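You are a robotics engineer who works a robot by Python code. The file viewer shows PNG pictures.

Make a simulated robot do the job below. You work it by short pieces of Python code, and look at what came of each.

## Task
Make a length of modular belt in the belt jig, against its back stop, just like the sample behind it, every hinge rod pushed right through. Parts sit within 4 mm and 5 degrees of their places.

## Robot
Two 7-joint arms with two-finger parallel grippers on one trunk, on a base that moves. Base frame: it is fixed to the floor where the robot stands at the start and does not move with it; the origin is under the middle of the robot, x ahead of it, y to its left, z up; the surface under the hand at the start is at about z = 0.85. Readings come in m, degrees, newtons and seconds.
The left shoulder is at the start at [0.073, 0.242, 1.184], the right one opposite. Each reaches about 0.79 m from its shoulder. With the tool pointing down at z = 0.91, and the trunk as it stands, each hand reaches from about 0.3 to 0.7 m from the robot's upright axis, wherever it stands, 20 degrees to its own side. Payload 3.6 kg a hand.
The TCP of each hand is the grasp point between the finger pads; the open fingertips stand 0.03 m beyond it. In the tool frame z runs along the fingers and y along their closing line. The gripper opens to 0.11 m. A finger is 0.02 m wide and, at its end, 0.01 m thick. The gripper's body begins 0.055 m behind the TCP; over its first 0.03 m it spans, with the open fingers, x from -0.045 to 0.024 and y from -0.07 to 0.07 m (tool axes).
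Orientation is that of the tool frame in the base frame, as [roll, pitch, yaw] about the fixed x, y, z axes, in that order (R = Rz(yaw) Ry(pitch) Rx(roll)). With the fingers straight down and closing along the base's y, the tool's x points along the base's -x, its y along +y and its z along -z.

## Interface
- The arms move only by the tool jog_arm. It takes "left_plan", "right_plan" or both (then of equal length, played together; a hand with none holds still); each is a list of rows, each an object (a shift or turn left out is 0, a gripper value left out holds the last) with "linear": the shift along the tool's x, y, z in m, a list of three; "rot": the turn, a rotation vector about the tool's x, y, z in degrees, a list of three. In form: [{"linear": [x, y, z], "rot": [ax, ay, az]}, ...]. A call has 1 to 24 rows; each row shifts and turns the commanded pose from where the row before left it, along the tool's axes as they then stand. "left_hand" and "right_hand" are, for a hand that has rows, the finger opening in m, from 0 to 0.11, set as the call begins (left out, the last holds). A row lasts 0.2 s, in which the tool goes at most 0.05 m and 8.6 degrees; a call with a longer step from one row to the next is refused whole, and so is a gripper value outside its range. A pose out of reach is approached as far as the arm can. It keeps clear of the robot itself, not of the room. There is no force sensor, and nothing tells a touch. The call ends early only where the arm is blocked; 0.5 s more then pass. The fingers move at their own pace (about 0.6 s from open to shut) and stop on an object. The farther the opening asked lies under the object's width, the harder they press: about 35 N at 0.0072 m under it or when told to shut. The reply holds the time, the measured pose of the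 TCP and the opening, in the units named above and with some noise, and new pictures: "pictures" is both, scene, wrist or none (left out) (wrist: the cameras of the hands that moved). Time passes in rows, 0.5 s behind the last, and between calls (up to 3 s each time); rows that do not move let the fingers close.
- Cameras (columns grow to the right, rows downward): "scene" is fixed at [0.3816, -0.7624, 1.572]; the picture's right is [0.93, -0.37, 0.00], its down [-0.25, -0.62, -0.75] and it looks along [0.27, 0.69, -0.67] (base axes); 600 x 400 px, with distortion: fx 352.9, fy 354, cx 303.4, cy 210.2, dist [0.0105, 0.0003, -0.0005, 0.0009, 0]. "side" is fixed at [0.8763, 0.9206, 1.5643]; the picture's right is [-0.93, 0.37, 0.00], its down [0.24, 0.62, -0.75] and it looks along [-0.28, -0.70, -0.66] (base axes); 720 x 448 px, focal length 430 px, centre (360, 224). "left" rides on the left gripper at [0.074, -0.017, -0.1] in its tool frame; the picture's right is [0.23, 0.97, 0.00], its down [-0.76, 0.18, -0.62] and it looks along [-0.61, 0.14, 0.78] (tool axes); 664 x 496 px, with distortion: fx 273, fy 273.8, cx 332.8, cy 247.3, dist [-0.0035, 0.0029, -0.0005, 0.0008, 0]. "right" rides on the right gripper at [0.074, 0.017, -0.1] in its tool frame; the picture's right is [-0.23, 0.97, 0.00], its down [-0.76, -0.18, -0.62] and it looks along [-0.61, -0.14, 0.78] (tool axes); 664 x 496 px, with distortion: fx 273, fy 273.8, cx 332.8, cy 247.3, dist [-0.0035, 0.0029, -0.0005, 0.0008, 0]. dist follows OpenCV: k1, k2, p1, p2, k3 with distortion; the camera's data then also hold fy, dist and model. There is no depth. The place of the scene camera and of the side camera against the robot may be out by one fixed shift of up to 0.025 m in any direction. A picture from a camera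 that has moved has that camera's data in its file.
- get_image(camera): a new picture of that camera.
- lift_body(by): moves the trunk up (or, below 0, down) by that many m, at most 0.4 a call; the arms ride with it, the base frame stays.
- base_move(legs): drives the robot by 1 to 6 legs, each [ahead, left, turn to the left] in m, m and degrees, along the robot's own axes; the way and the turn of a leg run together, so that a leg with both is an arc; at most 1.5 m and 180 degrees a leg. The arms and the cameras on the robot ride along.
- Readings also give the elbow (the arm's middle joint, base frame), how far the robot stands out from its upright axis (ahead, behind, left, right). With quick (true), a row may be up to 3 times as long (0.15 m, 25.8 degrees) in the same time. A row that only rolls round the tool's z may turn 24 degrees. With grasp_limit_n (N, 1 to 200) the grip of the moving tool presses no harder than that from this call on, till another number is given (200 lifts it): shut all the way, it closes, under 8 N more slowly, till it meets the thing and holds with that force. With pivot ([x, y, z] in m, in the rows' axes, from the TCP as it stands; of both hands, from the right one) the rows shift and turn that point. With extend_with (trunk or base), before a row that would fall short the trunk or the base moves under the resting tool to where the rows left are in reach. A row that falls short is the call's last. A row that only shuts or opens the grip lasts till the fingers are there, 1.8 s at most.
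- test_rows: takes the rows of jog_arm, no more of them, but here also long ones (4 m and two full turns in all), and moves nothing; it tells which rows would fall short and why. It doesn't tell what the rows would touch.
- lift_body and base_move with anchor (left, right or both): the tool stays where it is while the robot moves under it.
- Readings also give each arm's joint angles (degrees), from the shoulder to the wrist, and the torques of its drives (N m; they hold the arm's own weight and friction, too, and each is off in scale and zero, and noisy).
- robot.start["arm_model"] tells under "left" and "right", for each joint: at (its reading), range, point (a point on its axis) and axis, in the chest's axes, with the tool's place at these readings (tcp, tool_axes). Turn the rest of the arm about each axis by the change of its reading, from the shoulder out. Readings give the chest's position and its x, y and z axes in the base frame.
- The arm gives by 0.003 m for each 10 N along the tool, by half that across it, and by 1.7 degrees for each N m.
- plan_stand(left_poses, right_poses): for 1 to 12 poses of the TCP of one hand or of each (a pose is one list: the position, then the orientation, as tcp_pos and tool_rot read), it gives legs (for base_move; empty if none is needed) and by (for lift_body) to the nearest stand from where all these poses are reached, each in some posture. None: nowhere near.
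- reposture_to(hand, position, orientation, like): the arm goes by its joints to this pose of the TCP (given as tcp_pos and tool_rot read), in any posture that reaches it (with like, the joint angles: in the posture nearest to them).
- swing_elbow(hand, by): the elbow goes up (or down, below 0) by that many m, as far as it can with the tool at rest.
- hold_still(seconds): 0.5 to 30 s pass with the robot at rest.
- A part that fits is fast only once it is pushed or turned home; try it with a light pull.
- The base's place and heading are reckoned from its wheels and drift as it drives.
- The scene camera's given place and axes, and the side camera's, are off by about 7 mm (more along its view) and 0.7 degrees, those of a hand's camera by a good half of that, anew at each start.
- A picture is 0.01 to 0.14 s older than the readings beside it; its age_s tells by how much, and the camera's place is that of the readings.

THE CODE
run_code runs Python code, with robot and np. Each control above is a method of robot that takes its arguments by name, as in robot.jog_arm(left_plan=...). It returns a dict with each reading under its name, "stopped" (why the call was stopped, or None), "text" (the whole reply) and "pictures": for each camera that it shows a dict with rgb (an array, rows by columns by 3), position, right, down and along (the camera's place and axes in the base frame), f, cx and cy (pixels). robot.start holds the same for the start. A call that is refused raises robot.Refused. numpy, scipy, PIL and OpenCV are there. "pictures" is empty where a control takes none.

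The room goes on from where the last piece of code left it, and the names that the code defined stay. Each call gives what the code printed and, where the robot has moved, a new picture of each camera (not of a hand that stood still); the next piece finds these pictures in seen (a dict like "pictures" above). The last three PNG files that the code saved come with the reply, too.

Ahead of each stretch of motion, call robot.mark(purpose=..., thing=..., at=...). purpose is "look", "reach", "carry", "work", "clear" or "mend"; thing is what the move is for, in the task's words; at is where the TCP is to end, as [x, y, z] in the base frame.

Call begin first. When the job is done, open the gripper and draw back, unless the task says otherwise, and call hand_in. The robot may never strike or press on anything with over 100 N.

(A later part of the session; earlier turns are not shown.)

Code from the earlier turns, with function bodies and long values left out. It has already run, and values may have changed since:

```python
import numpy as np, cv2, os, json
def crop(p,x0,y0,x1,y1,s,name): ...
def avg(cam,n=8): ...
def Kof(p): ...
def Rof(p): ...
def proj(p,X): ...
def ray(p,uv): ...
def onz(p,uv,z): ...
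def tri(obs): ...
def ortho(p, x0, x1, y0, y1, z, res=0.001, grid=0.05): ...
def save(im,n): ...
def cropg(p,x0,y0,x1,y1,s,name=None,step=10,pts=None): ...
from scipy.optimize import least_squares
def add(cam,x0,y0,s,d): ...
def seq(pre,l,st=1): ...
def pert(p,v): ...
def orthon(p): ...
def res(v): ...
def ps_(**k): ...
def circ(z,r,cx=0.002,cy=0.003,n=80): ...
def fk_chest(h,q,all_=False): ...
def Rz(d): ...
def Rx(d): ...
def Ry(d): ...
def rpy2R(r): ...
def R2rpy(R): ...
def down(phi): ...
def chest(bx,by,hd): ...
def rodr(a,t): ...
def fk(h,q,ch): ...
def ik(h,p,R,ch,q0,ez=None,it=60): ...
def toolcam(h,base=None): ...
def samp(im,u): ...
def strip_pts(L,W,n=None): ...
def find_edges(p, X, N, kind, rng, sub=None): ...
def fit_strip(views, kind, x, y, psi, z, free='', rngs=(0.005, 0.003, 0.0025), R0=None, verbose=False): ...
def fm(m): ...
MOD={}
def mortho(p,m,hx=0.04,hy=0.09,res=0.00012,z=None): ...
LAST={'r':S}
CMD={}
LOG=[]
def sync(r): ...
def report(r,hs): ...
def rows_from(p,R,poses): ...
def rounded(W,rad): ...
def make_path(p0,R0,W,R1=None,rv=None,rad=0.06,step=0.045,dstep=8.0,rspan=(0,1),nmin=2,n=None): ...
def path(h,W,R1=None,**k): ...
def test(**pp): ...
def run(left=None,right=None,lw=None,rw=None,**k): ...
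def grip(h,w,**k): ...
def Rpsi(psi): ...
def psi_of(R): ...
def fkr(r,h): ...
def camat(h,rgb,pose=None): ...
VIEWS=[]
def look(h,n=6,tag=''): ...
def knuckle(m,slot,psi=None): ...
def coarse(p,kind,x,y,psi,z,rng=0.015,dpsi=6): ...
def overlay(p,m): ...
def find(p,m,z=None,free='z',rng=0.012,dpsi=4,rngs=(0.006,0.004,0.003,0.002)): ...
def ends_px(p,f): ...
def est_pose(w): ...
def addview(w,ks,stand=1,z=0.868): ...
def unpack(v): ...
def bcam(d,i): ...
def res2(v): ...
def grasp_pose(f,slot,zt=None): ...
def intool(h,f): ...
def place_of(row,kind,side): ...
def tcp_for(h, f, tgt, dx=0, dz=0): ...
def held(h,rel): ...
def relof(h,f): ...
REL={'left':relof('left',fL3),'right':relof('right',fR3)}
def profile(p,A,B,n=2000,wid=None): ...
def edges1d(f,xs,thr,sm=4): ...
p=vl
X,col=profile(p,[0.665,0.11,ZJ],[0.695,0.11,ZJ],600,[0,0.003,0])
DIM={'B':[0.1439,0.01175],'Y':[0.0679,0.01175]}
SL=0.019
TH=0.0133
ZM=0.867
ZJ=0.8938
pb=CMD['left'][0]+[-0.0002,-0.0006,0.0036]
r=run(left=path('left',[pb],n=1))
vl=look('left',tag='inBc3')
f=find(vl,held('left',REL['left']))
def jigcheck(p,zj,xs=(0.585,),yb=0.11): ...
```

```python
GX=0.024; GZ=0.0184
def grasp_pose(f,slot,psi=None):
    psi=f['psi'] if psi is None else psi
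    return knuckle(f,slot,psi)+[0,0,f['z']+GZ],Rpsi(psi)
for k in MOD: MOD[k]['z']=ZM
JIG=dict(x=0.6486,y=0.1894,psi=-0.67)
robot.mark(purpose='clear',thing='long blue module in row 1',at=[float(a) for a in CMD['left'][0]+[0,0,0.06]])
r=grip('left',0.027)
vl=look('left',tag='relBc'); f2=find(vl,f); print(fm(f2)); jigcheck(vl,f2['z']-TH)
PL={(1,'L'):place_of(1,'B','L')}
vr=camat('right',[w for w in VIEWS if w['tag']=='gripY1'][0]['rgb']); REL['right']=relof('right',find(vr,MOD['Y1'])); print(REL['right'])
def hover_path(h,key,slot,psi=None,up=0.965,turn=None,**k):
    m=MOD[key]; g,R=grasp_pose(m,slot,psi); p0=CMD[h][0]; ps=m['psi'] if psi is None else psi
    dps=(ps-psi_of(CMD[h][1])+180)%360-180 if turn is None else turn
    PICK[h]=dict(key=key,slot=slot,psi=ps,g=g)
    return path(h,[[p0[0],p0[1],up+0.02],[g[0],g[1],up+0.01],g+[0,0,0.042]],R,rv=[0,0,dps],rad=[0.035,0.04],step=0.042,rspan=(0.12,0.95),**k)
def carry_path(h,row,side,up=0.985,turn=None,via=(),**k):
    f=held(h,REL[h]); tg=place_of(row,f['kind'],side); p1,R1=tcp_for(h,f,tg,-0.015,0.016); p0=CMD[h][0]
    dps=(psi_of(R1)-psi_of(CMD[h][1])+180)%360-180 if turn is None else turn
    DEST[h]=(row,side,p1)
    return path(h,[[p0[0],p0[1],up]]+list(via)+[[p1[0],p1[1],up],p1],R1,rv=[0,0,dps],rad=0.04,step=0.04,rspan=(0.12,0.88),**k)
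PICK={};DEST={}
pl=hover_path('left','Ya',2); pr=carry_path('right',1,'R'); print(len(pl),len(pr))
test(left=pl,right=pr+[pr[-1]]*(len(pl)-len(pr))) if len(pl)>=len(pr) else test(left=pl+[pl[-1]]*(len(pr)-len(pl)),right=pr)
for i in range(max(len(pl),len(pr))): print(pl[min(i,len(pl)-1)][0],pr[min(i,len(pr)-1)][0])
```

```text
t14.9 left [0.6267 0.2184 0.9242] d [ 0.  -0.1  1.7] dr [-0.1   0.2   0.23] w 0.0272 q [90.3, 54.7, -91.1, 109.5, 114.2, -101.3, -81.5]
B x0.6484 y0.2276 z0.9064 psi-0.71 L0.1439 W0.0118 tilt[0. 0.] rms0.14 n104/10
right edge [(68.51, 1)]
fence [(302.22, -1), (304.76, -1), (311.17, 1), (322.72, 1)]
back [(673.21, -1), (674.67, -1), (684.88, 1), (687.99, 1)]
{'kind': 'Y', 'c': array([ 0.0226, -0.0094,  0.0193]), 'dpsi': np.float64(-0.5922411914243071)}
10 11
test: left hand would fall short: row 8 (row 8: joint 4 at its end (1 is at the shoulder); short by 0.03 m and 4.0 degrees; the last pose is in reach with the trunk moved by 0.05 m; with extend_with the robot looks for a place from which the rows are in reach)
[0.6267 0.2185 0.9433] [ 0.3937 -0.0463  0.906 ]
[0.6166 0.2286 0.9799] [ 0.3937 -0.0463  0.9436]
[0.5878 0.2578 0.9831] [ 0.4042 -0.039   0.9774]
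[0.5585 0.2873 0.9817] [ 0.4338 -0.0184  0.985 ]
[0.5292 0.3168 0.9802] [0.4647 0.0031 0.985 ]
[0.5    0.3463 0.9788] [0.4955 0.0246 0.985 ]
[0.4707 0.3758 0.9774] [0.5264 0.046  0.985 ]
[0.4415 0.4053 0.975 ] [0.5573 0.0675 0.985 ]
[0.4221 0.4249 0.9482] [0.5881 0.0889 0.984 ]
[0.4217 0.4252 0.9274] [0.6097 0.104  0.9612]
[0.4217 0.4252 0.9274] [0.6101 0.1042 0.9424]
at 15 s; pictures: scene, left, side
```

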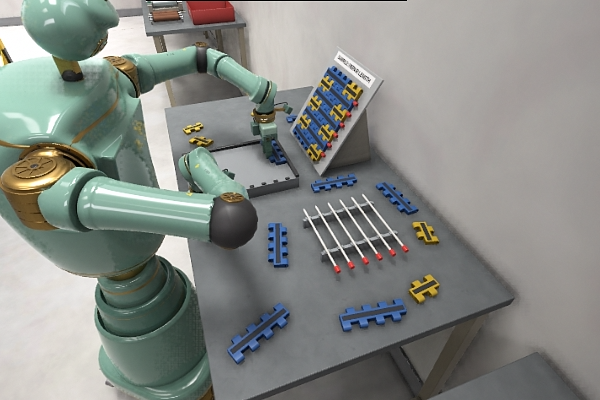

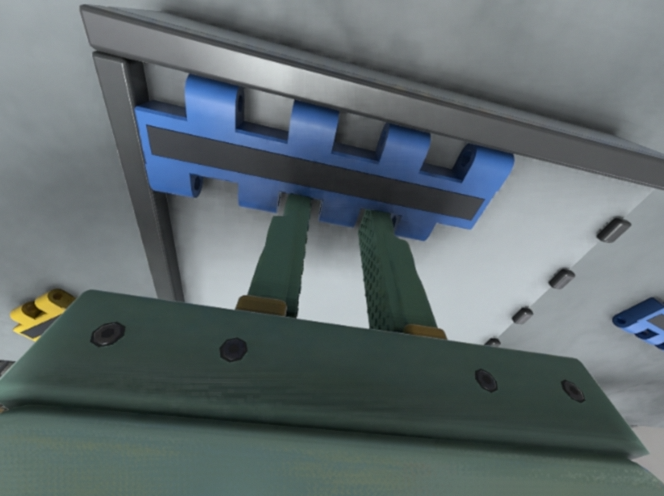

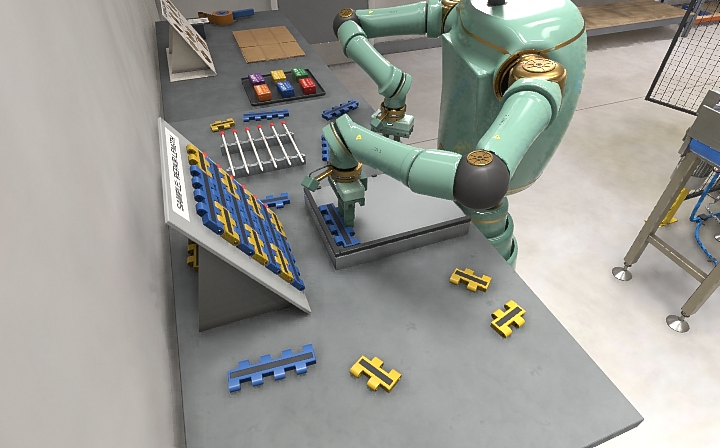

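```python
def pad(a,b):
    n=max(len(a),len(b)); return a+[a[-1]]*(n-len(a)),b+[b[-1]]*(n-len(b))
def go(pl=None,pr=None,**k):
    if pl is not None and pr is not None: pl,pr=pad(pl,pr)
    pp={h:p for h,p in(('left',pl),('right',pr)) if p is not None}
    n=len(list(pp.values())[0])
    if n>24: idx=np.unique(np.r_[np.linspace(0,n-1,24).round().astype(int)]); tp={h:[p[i] for i in idx] for h,p in pp.items()}
    else: tp=pp
    t=robot.test_rows(**{h+'_plan':rows_from(*CMD[h],ps) for h,ps in tp.items()})
    if 'every row is in reach' not in t['text']: print(t['text']); raise RuntimeError('not in reach')
    return run(left=pl,right=pr,**k)
def fl(p): return [round(float(a),4) for a in p]
pl=hover_path('left','Yb',2,psi=MOD['Yb']['psi']+180)
pr=carry_path('right',1,'R',n=len(pl))
robot.mark(purpose='carry',thing='short yellow module to row 1 of the belt jig',at=fl(DEST['right'][2]))
r=go(pl,pr)
def inpoly(p,U,m,mar=0.001):
    n=8 if m['kind']=='B' else 4; hx=0.0256+mar; hy=n*SL/2+mar
    Cn=np.array([[a*hx,b*hy,c] for a in(1,-1) for b in(1,-1) for c in(0,-TH)])@Rz(m['psi']).T+[m['x'],m['y'],m['z']]
    hull=cv2.convexHull(proj(p,Cn).astype(np.float32)); return np.array([cv2.pointPolygonTest(hull,(float(u[0]),float(u[1])),False)>0 for u in U])
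def fit_group(p,mods,mask=None,v0=None,rngs=(0.005,0.004,0.003,0.002),zprior=0.002,free=(0,1,2,3)):
    # rigid shift (dx,dy,dz,dpsi about the first module) that lays the modules on their strips in the picture
    c0=np.array([mods[0]['x'],mods[0]['y'],0]); v=np.zeros(4) if v0 is None else np.array(v0,float); free=list(free); z0=v[2]
    G=[]
    for m in mods:
        P_,N=strip_pts(*DIM[m['kind']]); R=Rz(m['psi']); G.append((m['kind'],P_@R.T+[m['x'],m['y'],m['z']],N@R.T,np.abs(N[:,1])>0.5))
    def tf(v,X,N): R=Rz(np.degrees(v[3])); return (X-c0)@R.T+c0+v[:3],N@R.T
    for rng in rngs:
        E=[]
        for kind,X,N,en in G:
            Xw,Nw=tf(v,X,N); e,ok=find_edges(p,Xw,Nw,kind,rng)
            if mask is not None: ok&=~inpoly(p,proj(p,Xw),mask)
            E.append((e,ok))
        def rs(w):
            vv=v.copy(); vv[free]=w; r=[[(vv[2]-z0)/zprior*0.3],(vv[[0,1,3]]-v[[0,1,3]])*1.0]
            for (kind,X,N,en),(e,ok) in zip(G,E):
                if not ok.any(): continue
                Xw,Nw=tf(vv,X[ok],N[ok]); T=np.cross([0,0,1],Nw); u=proj(p,Xw); t=proj(p,Xw+1e-3*T)-u; t/=np.linalg.norm(t,axis=1,keepdims=True)
                d_=e[ok]-u; r.append(d_[:,0]*t[:,1]-d_[:,1]*t[:,0])
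            return np.concatenate(r)
        s=least_squares(rs,v[free],loss='soft_l1',f_scale=0.3,x_scale=1e-3); v[free]=s.x
    info='n%s ends%s rms%.2f'%([int(ok.sum()) for e,ok in E],[int((ok&g[3]).sum()) for (e,ok),g in zip(E,G)],np.sqrt(np.mean(s.fun**2)))
    def app(m):
        c,_=tf(v,np.array([[m['x'],m['y'],m['z']]]),np.zeros((1,3))); return dict(m,x=c[0,0],y=c[0,1],z=c[0,2],psi=m['psi']+np.degrees(v[3]))
    return v,app,info
def survey(h,tag,show=True):
    row,side,_=DEST[h]; p=look(h,tag=tag); f=find(p,held(h,REL[h]),rng=0.004,dpsi=2); old=REL[h]; REL[h]=relof(h,f)
    print('held',np.round(REL[h]['c']*1000,2),'%.2f'%REL[h]['dpsi'],'rms%.2f'%f['rms'],f['nend'])
    keys=[k for k in PL if k[0] in(row,row-1)]; keys.sort(key=lambda k:abs(PL[k]['y']-f['y']))
    v,app,info=fit_group(p,[PL[k] for k in keys],mask=f); print('group',keys,np.round(v[:3]*1000,2),'%.2f'%np.degrees(v[3]),info)
    tg=app(place_of(row,f['kind'],side)); R=Rz(tg['psi'])
    for k in keys:
        m=app(PL[k]); vv,_,inf=fit_group(p,[m],mask=f,free=(0,1,3),rngs=(0.003,0.002)); print('  ',k,np.round(vv[:2]*1000,2),'%.2f'%np.degrees(vv[3]),inf)
    e=R.T@np.array([f['x']-tg['x'],f['y']-tg['y'],f['z']-tg['z']]); print('held - target (mm)',np.round(e*1000,2),'dpsi %.2f'%(f['psi']-tg['psi']))
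    print('torques',LAST['r'][h+'_joint torques'])
    if show: save(ortho(p,tg['x']-0.05,tg['x']+0.07,0.05,0.33,tg['z'],0.0002,0.01),'a.png')
    return p,f,tg
p,f,tg=survey('right','preY1')
```

```text
t19.3 left [0.436  0.5348 0.9265] d [ 0.4 -2.8 -0.9] dr [-0.24  0.14 -0.02] w 0.0272 q [102.4, 124.2, -105.6, 126.6, 111.0, -98.0, -29.5]
t19.3 right [0.6091 0.1045 0.9419] d [-1.   0.3 -0.5] dr [-0.2  -0.    0.28] w 0.0171 q [95.0, -17.7, -96.4, 55.4, -121.2, 101.2, 29.2]
held [22.56 -9.39 19.35] -0.51 rms0.09 10
group [(1, 'L')] [  0.78 -12.29   2.42] -0.02 n[79] ends[0] rms0.07
   (1, 'L') [-0.06 -5.18] -0.00 n[78] ends[0] rms0.06
held - target (mm) [-15.91  12.3   13.57] dpsi 0.10
torques [10.94, -1.33, 7.09, -0.16, 0.08, -0.01, -0.09]
at 19 s; pictures: scene, right, left, side, a.png
```

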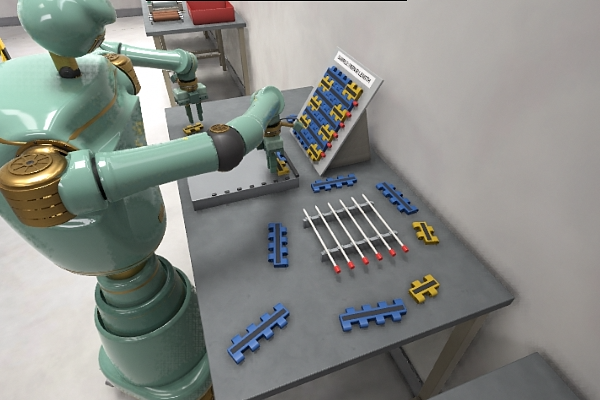

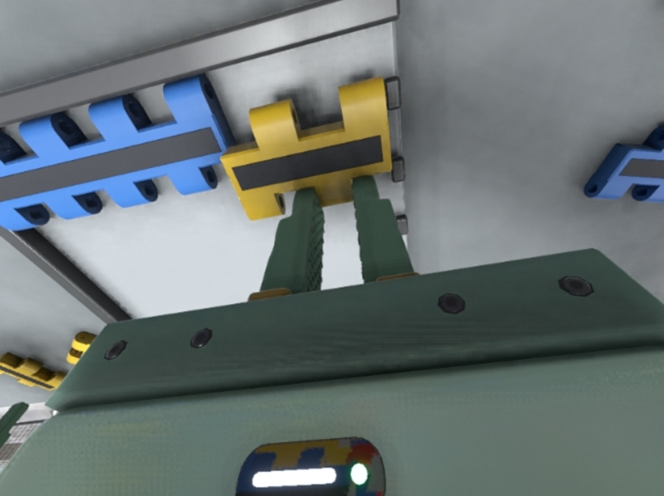

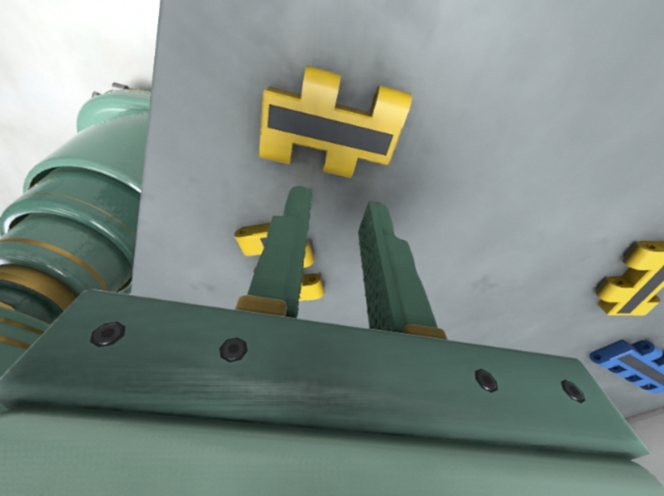

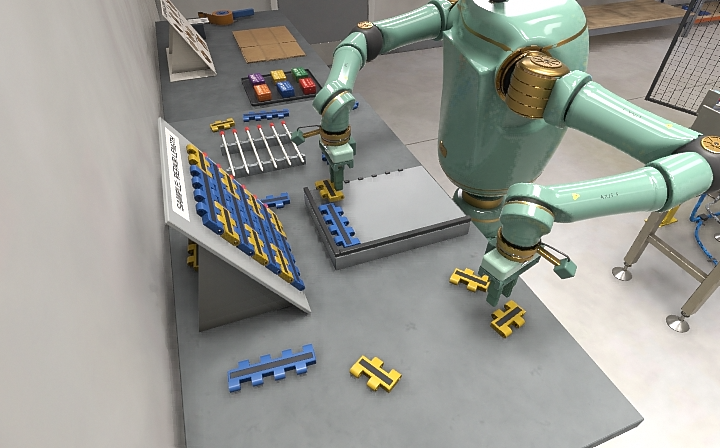

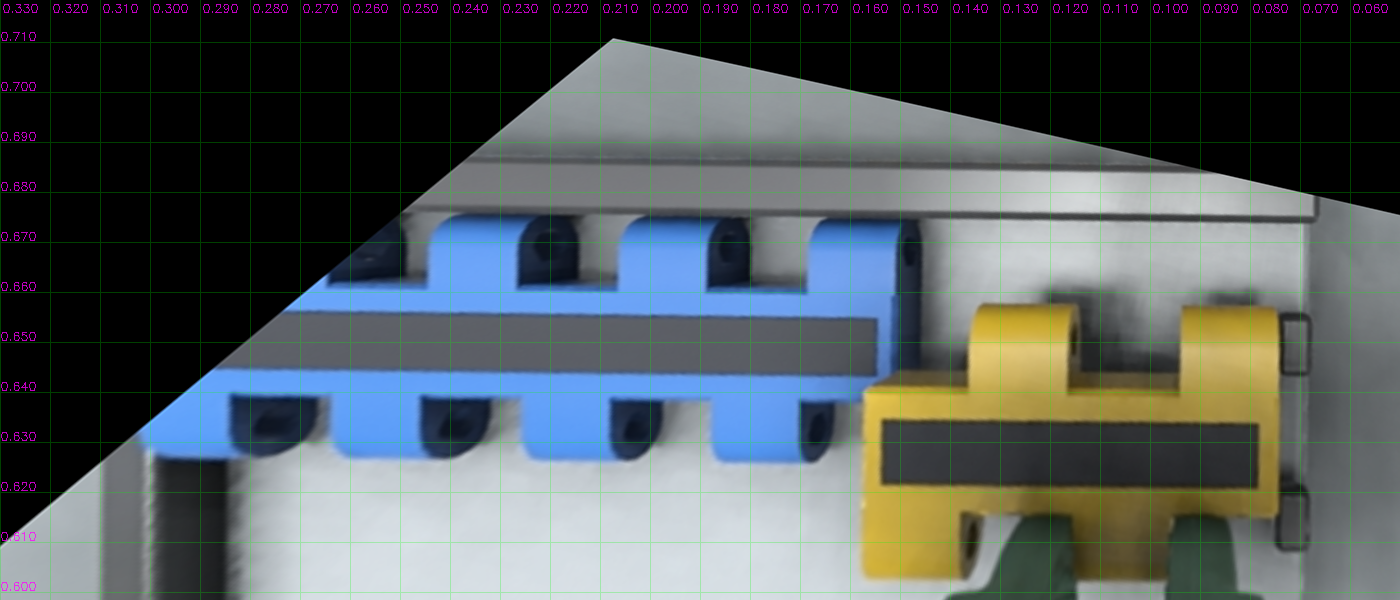

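```python
KW=0.0178
def boxes(kind):
    n=8 if kind=='B' else 4; hy=n*SL/2-0.0006; B=[(-0.0116,0.0116,-hy,hy)]
    for s in range(n):
        yc=(n/2-0.5-s)*SL; B.append((-0.0256,-0.011,yc-KW/2,yc+KW/2) if s%2==0 else (0.011,0.0256,yc-KW/2,yc+KW/2))
    return B
def inpoly(p,U,m,mar=0.0012):
    out=np.zeros(len(U),bool)
    for x0,x1,y0,y1 in boxes(m['kind']):
        Cn=np.array([[a,b,c] for a in(x0-mar,x1+mar) for b in(y0-mar,y1+mar) for c in(0,-TH)])@Rz(m['psi']).T+[m['x'],m['y'],m['z']]
        hull=cv2.convexHull(proj(p,Cn).astype(np.float32)); out|=np.array([cv2.pointPolygonTest(hull,(float(u[0]),float(u[1])),False)>0 for u in U])
    return out
def feat_pts(kind,near=True):
    P_,N=strip_pts(*DIM[kind]); n=8 if kind=='B' else 4; P2=[];N2=[]
    if near:
        for s in range(0,n,2):
            yc=(n/2-0.5-s)*SL
            for sg in(1,-1):
                for xx in(-0.0135,-0.0155,-0.0175): P2.append([xx,yc+sg*KW/2,-0.0002]); N2.append([0,-sg,0])
        P_=np.vstack([P_,P2]); N=np.vstack([N,N2])
    return P_,N
def fit_group(p,mods,mask=None,v0=None,rngs=(0.005,0.004,0.003,0.002),zprior=0.004,free=(0,1,2,3),near=None,ret=False):
    c0=np.array([mods[0]['x'],mods[0]['y'],0]); v=np.zeros(4) if v0 is None else np.array(v0,float); free=list(free); z0=v[2]
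    G=[]
    for i,m in enumerate(mods):
        P_,N=feat_pts(m['kind'],True if near is None else near[i]); R=Rz(m['psi']); G.append((m['kind'],P_@R.T+[m['x'],m['y'],m['z']],N@R.T,np.abs(N[:,1])>0.5))
    def tf(v,X,N): R=Rz(np.degrees(v[3])); return (X-c0)@R.T+c0+v[:3],N@R.T
    for rng in rngs:
        E=[]
        for kind,X,N,en in G:
            Xw,Nw=tf(v,X,N); e,ok=find_edges(p,Xw,Nw,kind,rng)
            if mask is not None: ok&=~inpoly(p,proj(p,Xw),mask)
            E.append((e,ok))
        def rs(w):
            vv=v.copy(); vv[free]=w; r=[[(vv[2]-z0)/zprior*0.3],(vv[[0,1,3]]-v[[0,1,3]])*30.0]
            for (kind,X,N,en),(e,ok) in zip(G,E):
                if not ok.any(): continue
                Xw,Nw=tf(vv,X[ok],N[ok]); T=np.cross([0,0,1],Nw); u=proj(p,Xw); t=proj(p,Xw+1e-3*T)-u; t/=np.linalg.norm(t,axis=1,keepdims=True)
                d_=e[ok]-u; r.append(d_[:,0]*t[:,1]-d_[:,1]*t[:,0])
            return np.concatenate(r)
        s=least_squares(rs,v[free],loss='soft_l1',f_scale=0.3,x_scale=1e-3); v[free]=s.x
    info='n%s ends%s rms%.2f'%([int(ok.sum()) for e,ok in E],[int((ok&g[3]).sum()) for (e,ok),g in zip(E,G)],np.sqrt(np.mean(s.fun**2)))
    def app(m):
        c,_=tf(v,np.array([[m['x'],m['y'],m['z']]]),np.zeros((1,3))); return dict(m,x=c[0,0],y=c[0,1],z=c[0,2],psi=m['psi']+np.degrees(v[3]))
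    return v,app,info
p,f,tg=survey('right','preY1')
```

```text
held [22.56 -9.39 19.35] -0.51 rms0.09 10
group [(1, 'L')] [ 0.93 -0.87  2.45] -0.01 n[107] ends[26] rms0.08
   (1, 'L') [-0. -0.] 0.00 n[107] ends[26] rms0.08
held - target (mm) [-15.92   0.88  13.54] dpsi 0.10
torques [10.94, -1.33, 7.09, -0.16, 0.08, -0.01, -0.09]
at 19 s; pictures: a.png
```

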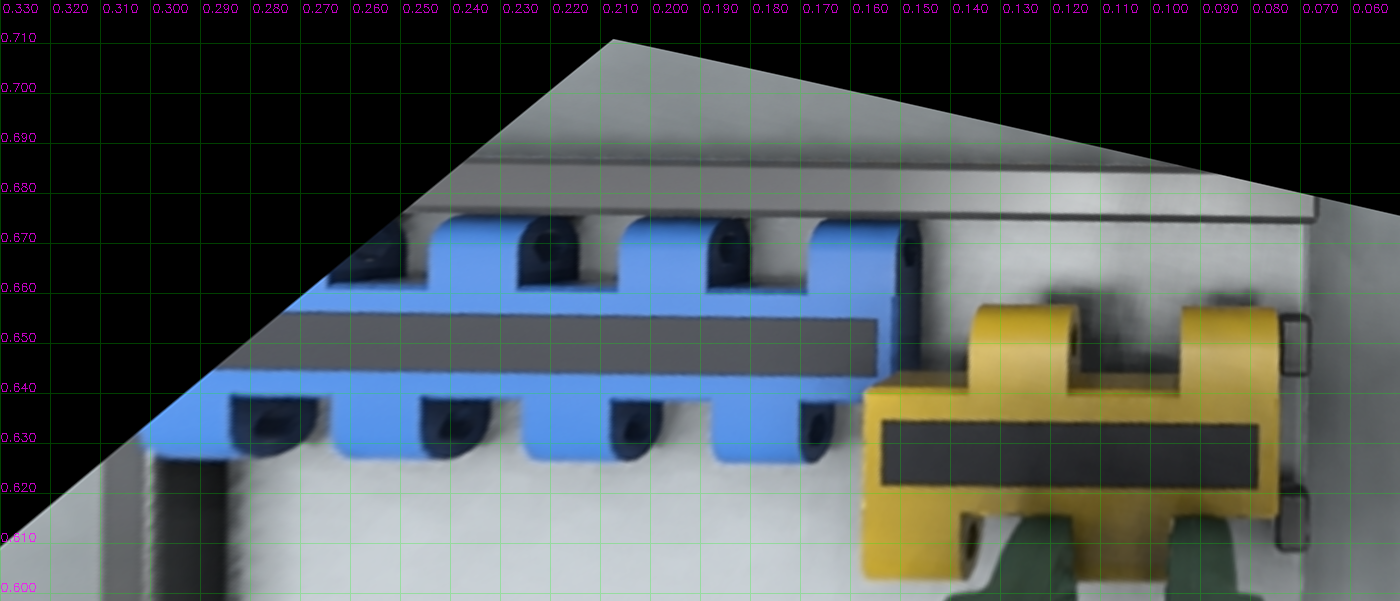

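```python
def descend_path(h,n=4):
    k=PICK[h]; p=look(h,tag='hov'+k['key']); m=dict(MOD[k['key']],psi=k['psi'])
    f=find(p,m); print('hover',k['key'],fm(f),'vs map',np.round([1000*(f['x']-m['x']),1000*(f['y']-m['y']),f['psi']-m['psi']],1))
    assert f['nend']>=9 and f['rms']<0.4 and abs(f['z']-ZM)<0.005
    g,R=grasp_pose(f,k['slot']); k['f']=f; k['g']=g
    return path(h,[g+[0,0,0.024],g],R,rad=0.01,step=0.018,rspan=(0,0.5),n=n)
def check_grasp(h):
    k=PICK[h]; p=look(h,tag='at'+k['key']); f=find(p,k['f'],rng=0.005,dpsi=3); k['f']=f; REL[h]=relof(h,f)
    n=8 if f['kind']=='B' else 4
    print('in tool',np.round(REL[h]['c']*1000,2),'want y %.1f'%((n/2-0.5-k['slot'])*SL*1000),'dpsi %.2f'%REL[h]['dpsi'],'rms%.2f'%f['rms'],f['nend'],'w',LAST['r'][h+'_width']); return p
def seat_path(h,f,tg,dx=0.0,dz=-0.0003,n=4,dy=0,back=0.013):
    pa,Ra=tcp_for(h,f,tg,-back,0.0012); pb,Rb=tcp_for(h,f,tg,dx,dz); o=np.array([0,dy,0])
    return path(h,[pa+o,pb+o],Rb,rad=0.003,n=n,rspan=(0,0.4))
pr=seat_path('right',f,tg,back=0.008); pl=descend_path('left')
robot.mark(purpose='carry',thing='short yellow module to row 1 of the belt jig',at=fl(pr[-1][0]))
r=go(pl,pr)
pp_=check_grasp('left')
p,f,tg=survey('right','inY1')
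```

```text
hover Yb Y x0.4192 y0.5623 z0.8659 psi104.53 L0.0679 W0.0118 tilt[0. 0.] rms0.09 n54/10 vs map [-1.1  3.9 -0.1]
t20.7 left [0.4356 0.5399 0.8853] d [ 1.2 -1.5  1. ] dr [-0.24  0.14  0.07] w 0.0272 q [103.8, 123.1, -114.9, 123.2, 102.5, -89.1, -33.9]
t20.7 right [0.6239 0.1035 0.9283] d [-2.1  0.3 -0.3] dr [-0.2  -0.    0.38] w 0.0171 q [93.3, -20.1, -97.3, 48.5, -120.9, 99.7, 25.5]
in tool [22.31 -9.09 18.22] want y -9.5 dpsi 0.04 rms0.10 10 w 0.0272
held [22.56 -9.39 19.35] -0.50 rms0.09 10
group [(1, 'L')] [ 3.41 -0.72  2.48] -0.06 n[106] ends[26] rms0.10
   (1, 'L') [ 0. -0.] -0.00 n[106] ends[26] rms0.09
held - target (mm) [-2.38 -0.18 -0.33] dpsi 0.05
torques [11.14, -1.68, 6.31, -0.09, 0.03, -0.07, -0.03]
at 21 s; pictures: scene, right, left, side, a.png
```

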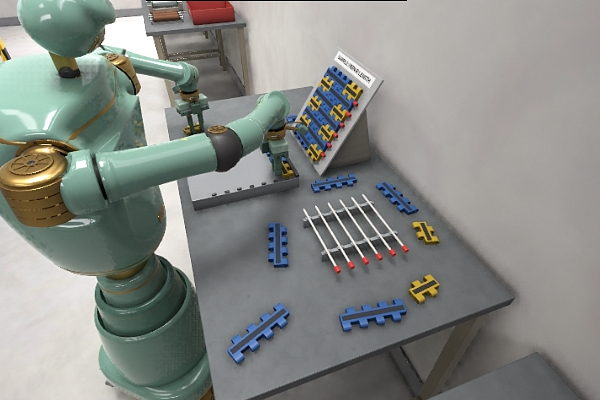

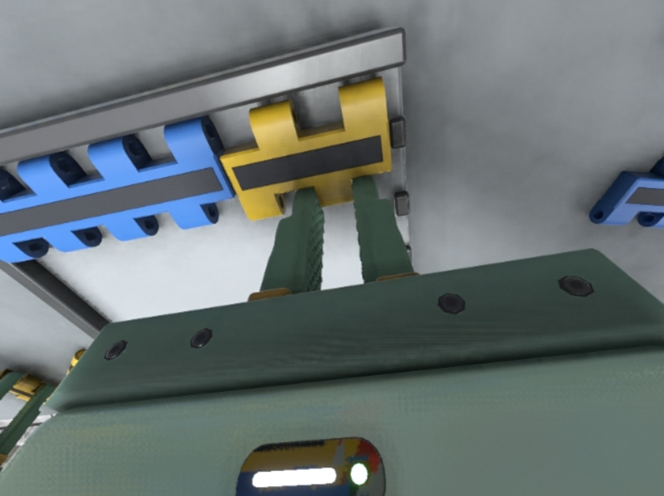

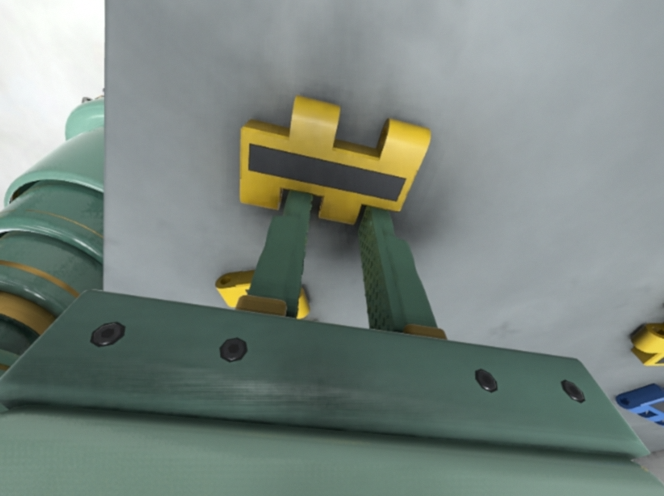

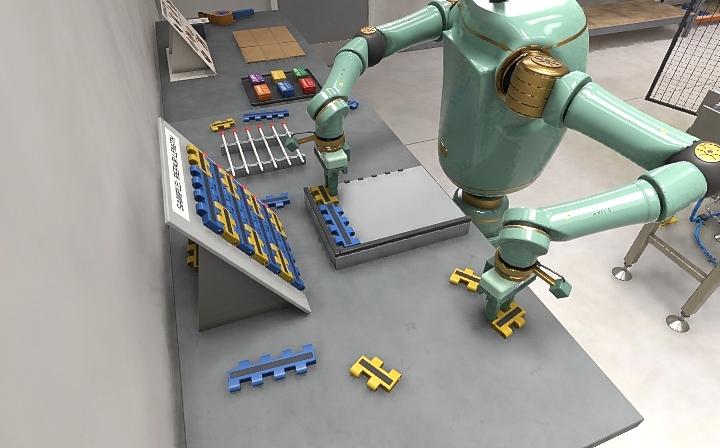

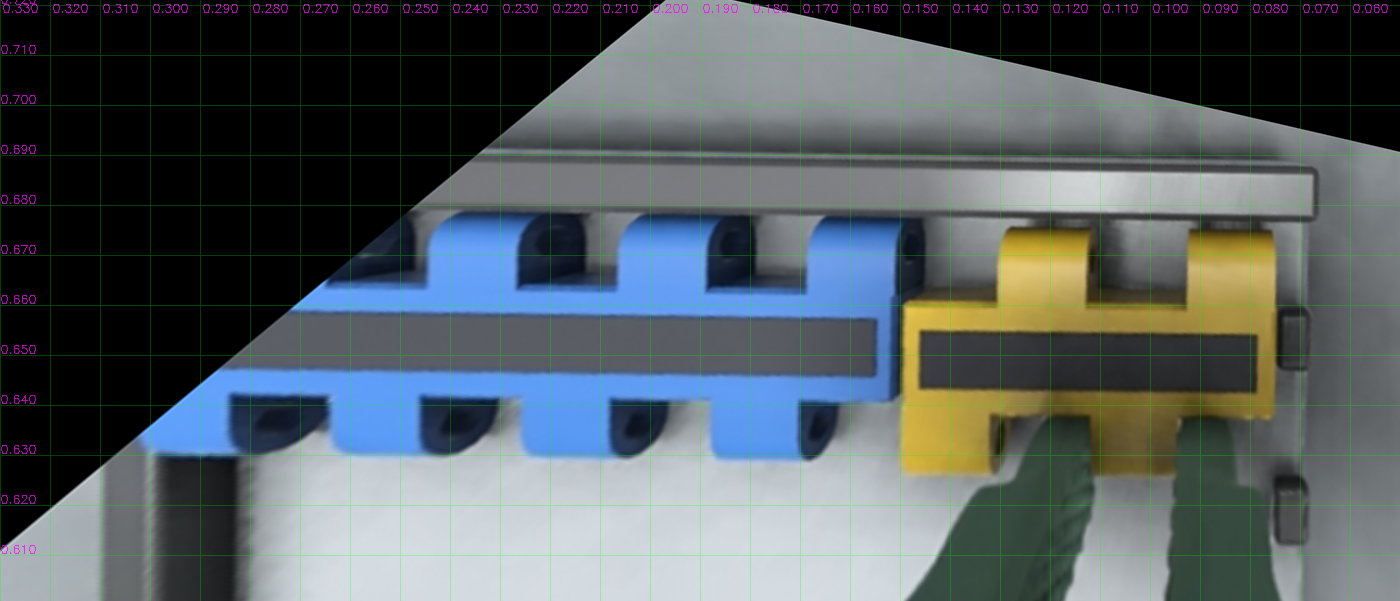

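```python
pb,Rb=tcp_for('right',f,tg,0.0003,-0.0014)
r=run(left=[tuple(CMD['left'])],right=path('right',[pb],Rb,n=1),lw=0.009)
pp_=check_grasp('left')
p,f,tg=survey('right','inY1b')
```

```text
t22.1 left [0.4351 0.5409 0.8854] d [ 0.7 -0.5  1.1] dr [-0.24  0.14  0.07] w 0.017 q [103.8, 122.8, -114.8, 123.0, 102.6, -89.1, -33.7]
t22.1 right [0.6248 0.104  0.9263] d [-3.9  0.6 -1.2] dr [-0.3   0.2   0.23] w 0.0171 q [93.0, -20.9, -97.4, 46.5, -120.5, 99.7, 24.3]
in tool [22.53 -9.63 18.83] want y -9.5 dpsi 0.33 rms0.09 10 w 0.017
held [22.55 -9.39 19.35] -0.50 rms0.09 10
group [(1, 'L')] [ 4.2  -0.95  2.34] -0.08 n[107] ends[26] rms0.10
   (1, 'L') [-0.  0.] 0.00 n[107] ends[26] rms0.10
held - target (mm) [-0.47  0.22 -1.25] dpsi 0.01
torques [11.54, -0.83, 5.57, -1.07, -1.1, -0.69, -0.12]
at 22 s; pictures: scene, left, side, a.png
```

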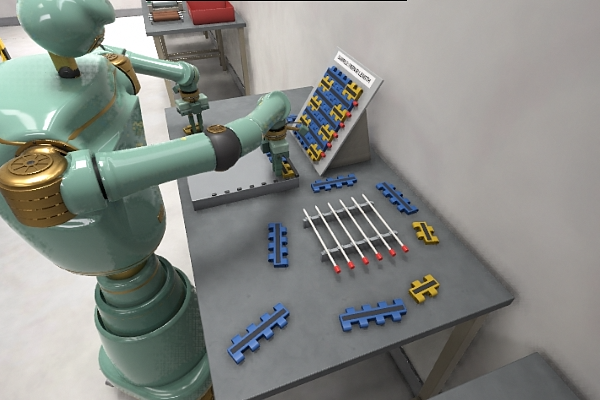

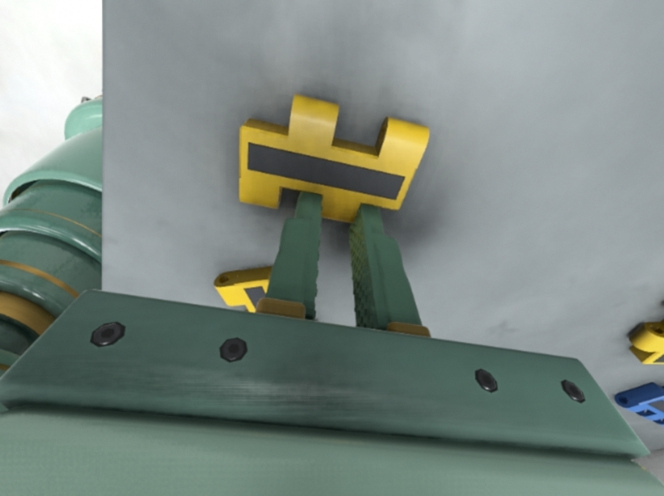

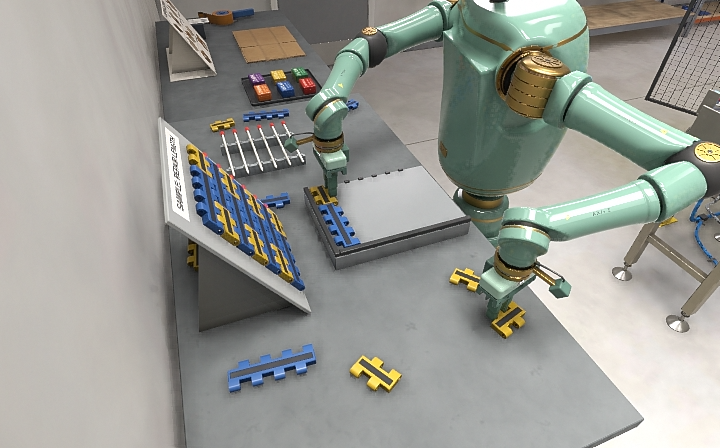

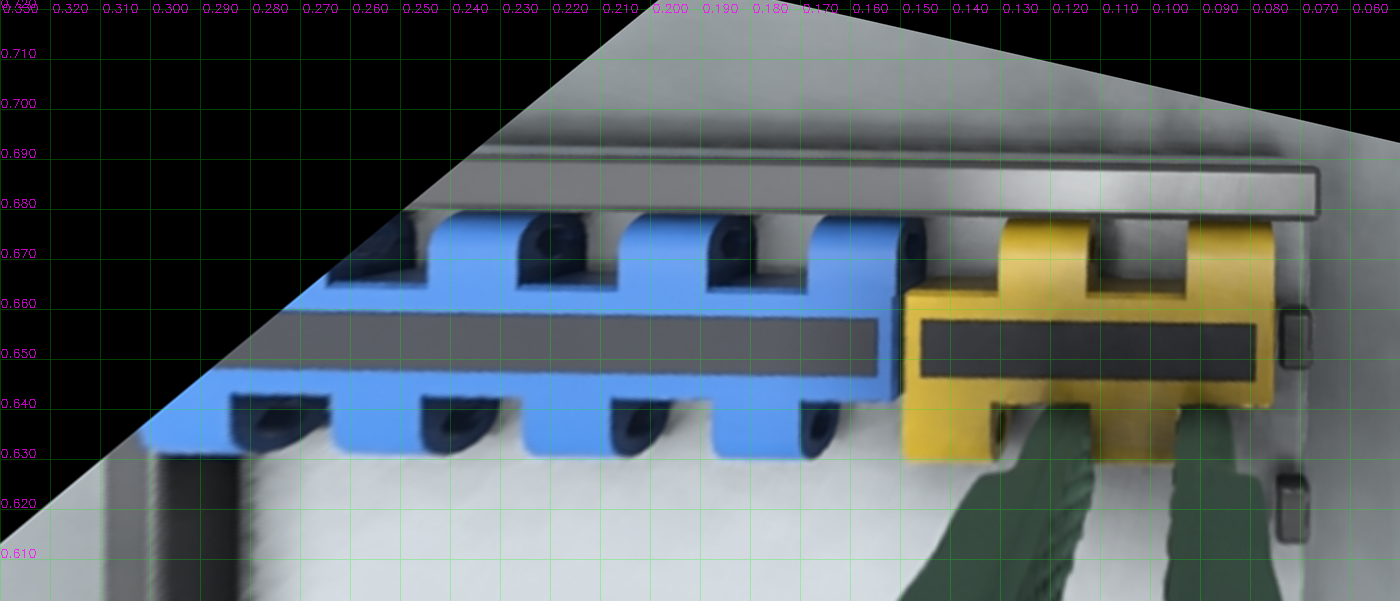

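```python
def hover_path(h,key,slot,psi=None,up=0.965,turn=None,via=(),**k):
    m=MOD[key]; g,R=grasp_pose(m,slot,psi); p0=CMD[h][0]; ps=m['psi'] if psi is None else psi
    dps=(ps-psi_of(CMD[h][1])+180)%360-180 if turn is None else turn
    PICK[h]=dict(key=key,slot=slot,psi=ps,g=g)
    return path(h,[[p0[0]-0.008,p0[1],up+0.02]]+list(via)+[[g[0],g[1],up+0.01],g+[0,0,0.042]],R,rv=[0,0,dps],rad=0.037,step=0.042,rspan=(0.12,0.95),**k)
def release(h,thing):
    row,side,_=DEST[h]
    robot.mark(purpose='clear',thing=thing,at=fl(CMD[h][0]+[0,0,0.06]))
    grip(h,0.027); p,f,tg=survey(h,'rel',show=False); PL[(row,side)]=place_of(row,f['kind'],side); return p,f,tg
release('right','short yellow module in row 1')
pl=carry_path('left',2,'L'); pr=hover_path('right','B1',4); print(len(pl),len(pr))
robot.mark(purpose='carry',thing='short yellow module to row 2 of the belt jig',at=fl(DEST['left'][2]))
r=go(pl,pr)
p,f,tg=survey('left','preYb')
```

```text
t22.8 right [0.6262 0.1035 0.927 ] d [-2.5  0.1 -0.5] dr [0.   0.1  0.13] w 0.0274 q [93.0, -20.7, -97.3, 46.8, -120.6, 99.4, 24.6]
held [21.76 -8.92 19.24] -0.44 rms0.09 10
group [(1, 'L')] [ 3.07 -0.54  1.93] 0.00 n[108] ends[26] rms0.08
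   (1, 'L') [0. 0.] -0.00 n[108] ends[26] rms0.08
held - target (mm) [-0.27 -0.65 -0.74] dpsi 0.00
torques [10.7, -1.04, 6.02, -0.9, -0.69, -0.5, -0.14]
17 10
t27.2 left [0.5765 0.2535 0.9456] d [ 2.7 -3.3  3.7] dr [0.  0.2 0.1] w 0.017 q [95.0, 65.1, -95.5, 122.9, 115.2, -100.7, -78.8]
t27.2 right [ 0.516  -0.1517  0.9269] d [-1.6  1.2 -0.5] dr [ 0.04 -0.22  0.28] w 0.0274 q [93.6, 34.8, -96.4, 111.3, -128.1, 99.8, 50.6]
held [22.52 -9.63 18.83] 0.32 rms0.09 10
group [(1, 'L'), (1, 'R')] [-2.18  2.24 -1.72] -0.05 n[111, 27] ends[30, 14] rms0.48
   (1, 'L') [0.01 0.26] 0.02 n[111] ends[30] rms0.44
   (1, 'R') [-0.04 -0.25] -0.00 n[27] ends[14] rms0.09
held - target (mm) [-12.84  -2.25  17.73] dpsi 0.04
torques [11.06, 0.51, 6.93, -0.01, -0.03, -0.05, -0.01]
at 27 s; pictures: scene, right, left, side, a.png
```

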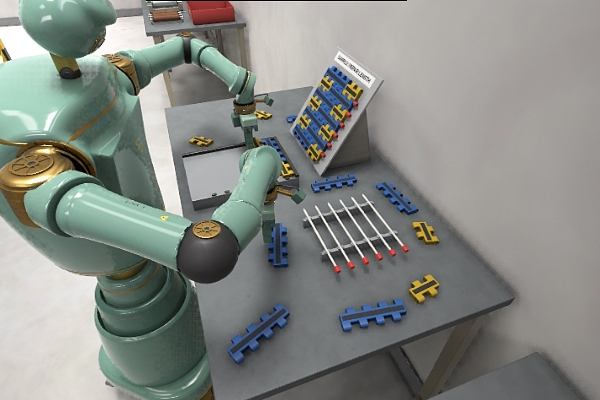

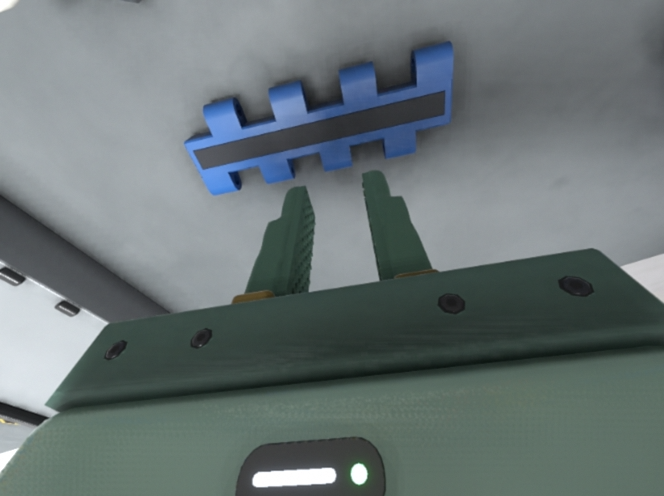

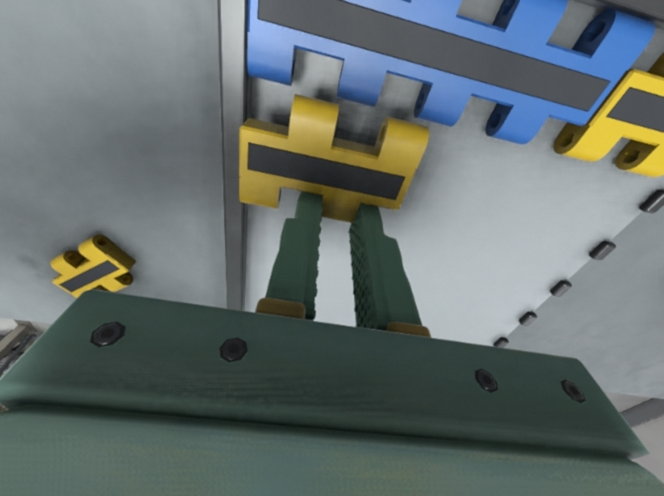

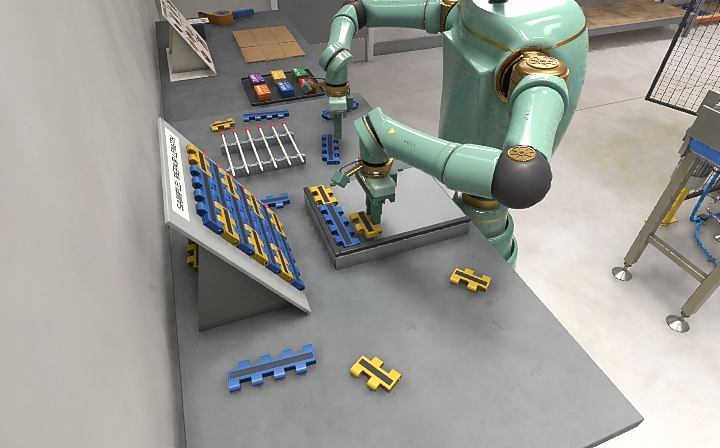

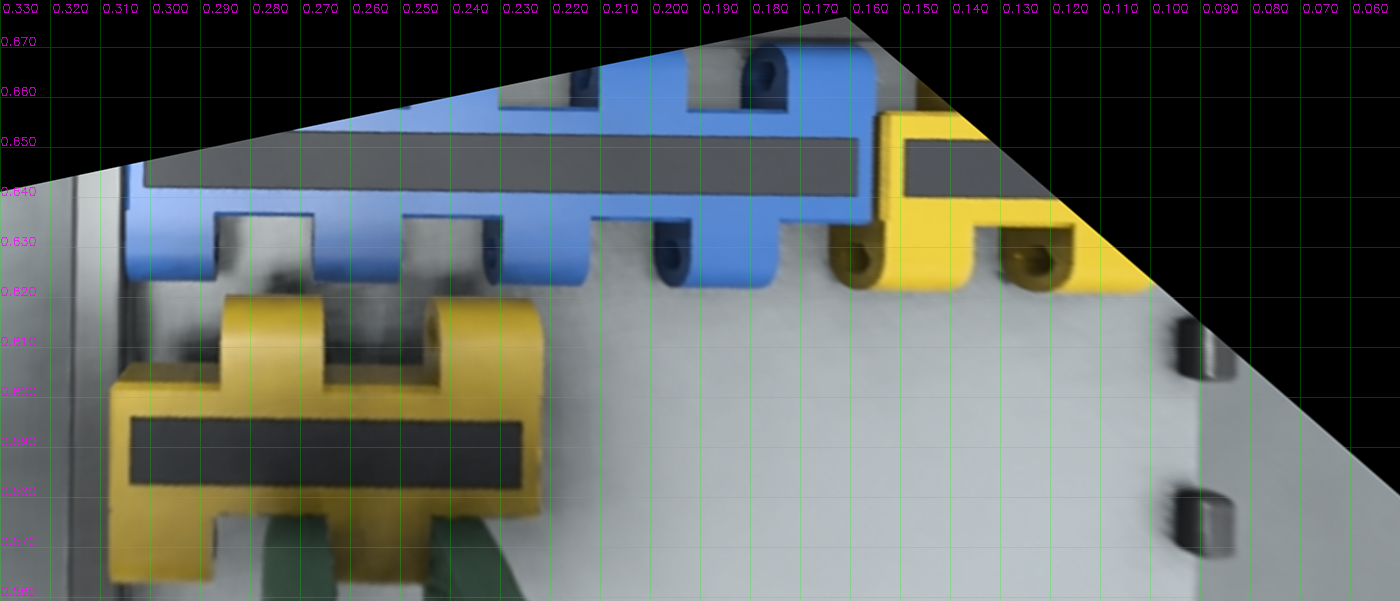

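```python
def lower_path(h,f,tg,dx=-0.0155,dz=0.0008,dy=0.0,n=3):
    pb,Rb=tcp_for(h,f,tg,dx,dz); pb=pb+[0,dy,0]; p0=CMD[h][0]
    mid=np.array([p0[0]*0.7+pb[0]*0.3,pb[1],p0[2]*0.7+pb[2]*0.3])
    return path(h,[mid,pb],Rb,rad=0.003,n=n,rspan=(0,0.4))
pl=lower_path('left',f,tg,dx=-0.0148,dy=-0.0004,n=4); pr=descend_path('right')
robot.mark(purpose='carry',thing='short yellow module to row 2 of the belt jig',at=fl(pl[-1][0]+[0.015,0,0]))
r=go(pl,pr)
pp_=check_grasp('right')
p,f,tg=survey('left','lowYb')
```

```text
hover B1 B x0.5432 y-0.1522 z0.8671 psi-17.37 L0.1439 W0.0118 tilt[0. 0.] rms0.12 n104/10 vs map [-0.2 -1.3 -0.3]
t29.2 left [0.573  0.2573 0.9285] d [ 1.1 -1.4  3.5] dr [ 0.49 -0.31 -0.16] w 0.018 q [92.6, 65.4, -95.9, 123.2, 111.7, -99.0, -79.4]
t29.2 right [ 0.5171 -0.1537  0.8855] d [-0.3  0.4 -0. ] dr [-0.03 -0.1   0.07] w 0.0274 q [88.7, 34.2, -98.2, 108.6, -131.3, 95.6, 51.9]
in tool [ 22.67 -10.36  17.52] want y -9.5 dpsi 0.21 rms0.17 10 w 0.0274
held [21.84 -9.81 18.19] 3.11 rms0.46 10
group [(1, 'L'), (1, 'R')] [-1.12  1.47 -3.54] 0.18 n[105, 7] ends[29, 6] rms0.62
   (1, 'L') [0.   0.05] 0.00 n[105] ends[29] rms0.30
   (1, 'R') [ 0.2  -1.22] 0.51 n[6] ends[5] rms0.19
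held - target (mm) [-16.38   0.77   3.26] dpsi 2.55
torques [7.81, 1.5, 3.59, -0.47, 0.23, -0.18, 0.1]
at 29 s; pictures: scene, right, left, side, a.png
```

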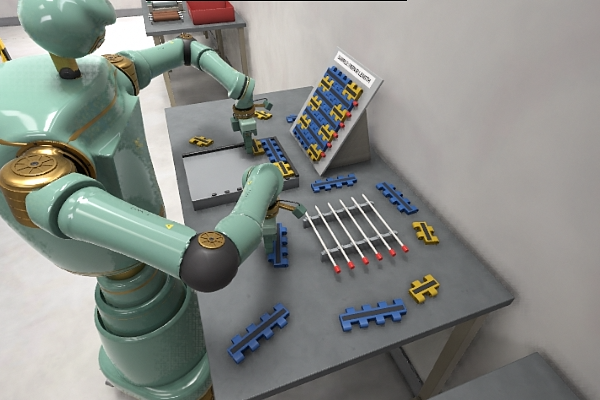

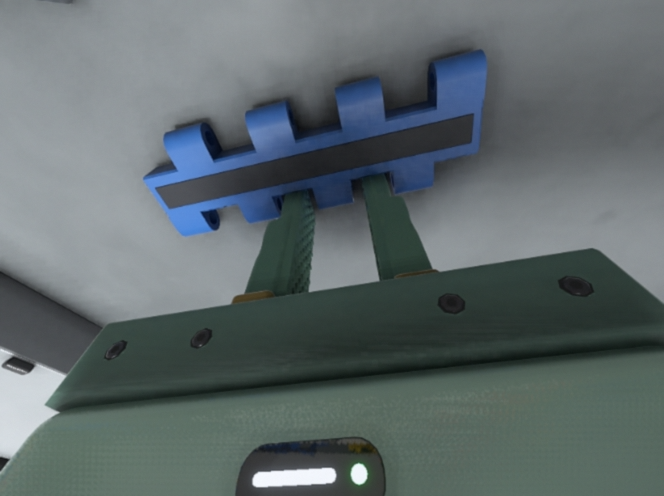

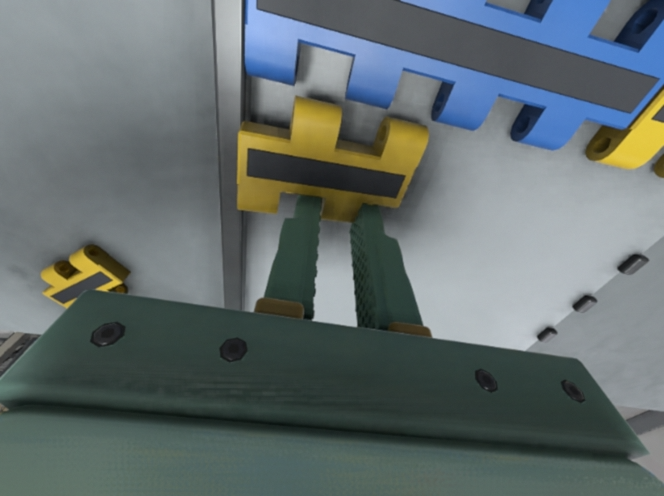

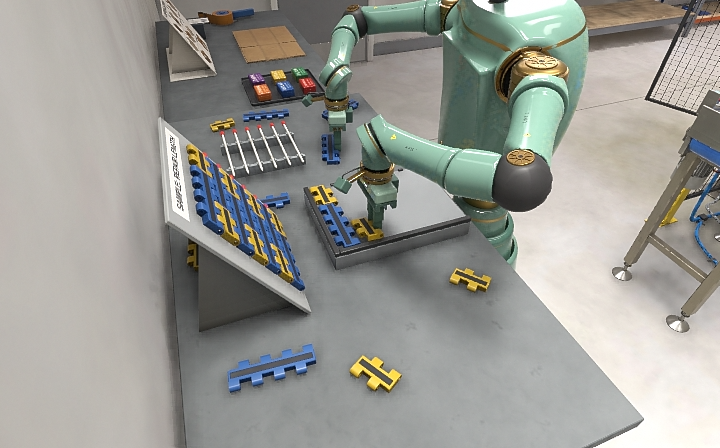

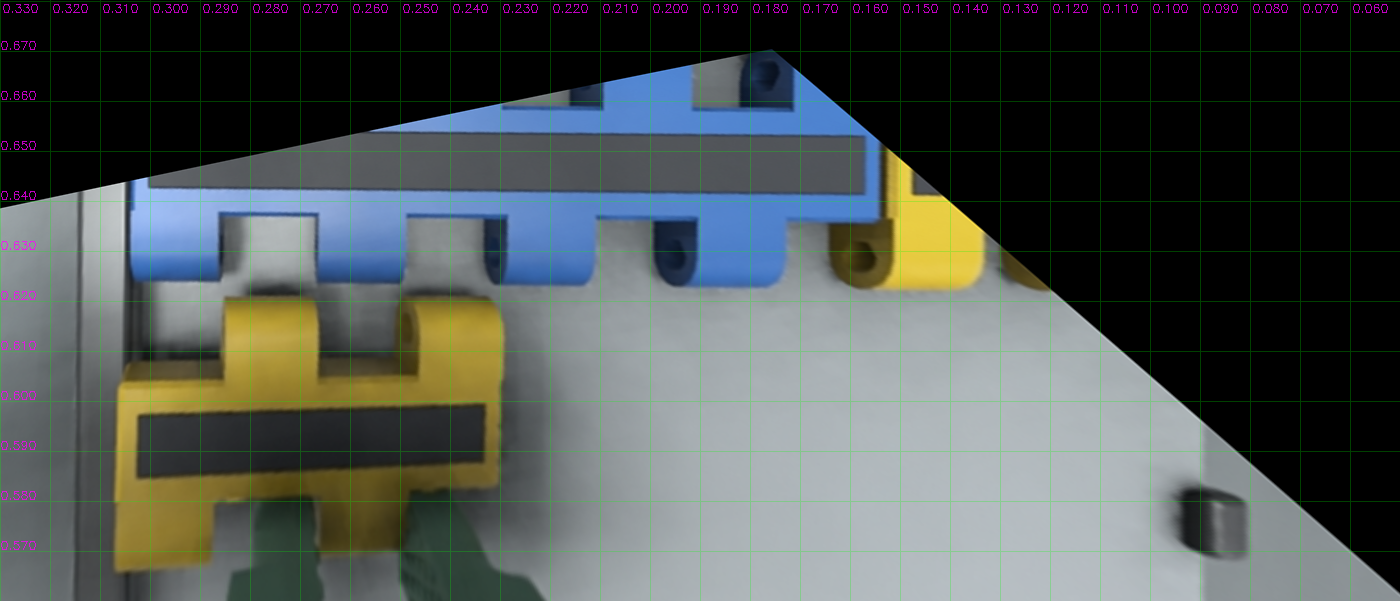

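```python
print(fm(find(p,held('left',REL['left']),free='zt',rng=0.004)))
pb=CMD['left'][0]+[-0.001,-0.0025,0.004]
robot.mark(purpose='mend',thing='short yellow module resting on the fence',at=fl(pb))
r=run(left=path('left',[CMD['left'][0]+[0,0,0.004],pb],n=2,rad=0.002),right=[tuple(CMD['right'])],rw=0.009)
pp_=check_grasp('right')
p,f,tg=survey('left','lowYb2'); print(fm(find(p,held('left',REL['left']),free='zt',rng=0.004)))
w0=[w for w in VIEWS if w['tag']=='preYb'][0]
print(fm(find(camat('left',w0['rgb']),held('left',REL['left']),free='zt',rng=0.004)))
save(np.vstack([cropg(w0['rgb'],220,80,450,240,4,None,20),cropg(p,220,80,450,240,4,None,20)]),'b.png')
```

```text
Y x0.5948 y0.2666 z0.9090 psi-1.71 L0.0679 W0.0118 tilt[9.  0.6] rms0.07 n54/10
t29.8 left [0.5722 0.2564 0.9293] d [1.3 0.2 0.3] dr [0.5  0.09 0.04] w 0.0177 q [92.7, 65.3, -95.8, 123.3, 112.1, -99.0, -79.1]
t29.8 right [ 0.519  -0.1542  0.8837] d [ 1.6 -0.1 -1.8] dr [-0.03 -0.1   0.07] w 0.017 q [88.6, 34.3, -98.2, 108.6, -131.3, 95.4, 51.8]
in tool [22.32 -9.63 17.04] want y -9.5 dpsi 0.35 rms0.17 10 w 0.017
held [21.93 -9.79 18.22] 2.82 rms0.44 10
group [(1, 'L'), (1, 'R')] [-1.44 -0.65 -0.12] 0.00 n[103, 7] ends[29, 6] rms0.58
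   (1, 'L') [0.   0.04] 0.00 n[103] ends[29] rms0.28
   (1, 'R') [ 0.04 -1.1 ] 0.39 n[7] ends[6] rms0.10
held - target (mm) [-17.09   0.18   3.8 ] dpsi 2.45
torques [9.87, 0.49, 5.76, 0.42, 0.12, 0.23, 0.04]
Y x0.5938 y0.2642 z0.9126 psi-1.64 L0.0679 W0.0118 tilt[8.2 0.8] rms0.07 n54/10
Y x0.5935 y0.2654 z0.9101 psi-0.70 L0.0679 W0.0118 tilt[-0.1  0.8] rms0.06 n54/10
at 30 s; pictures: scene, right, side, a.png, b.png
```

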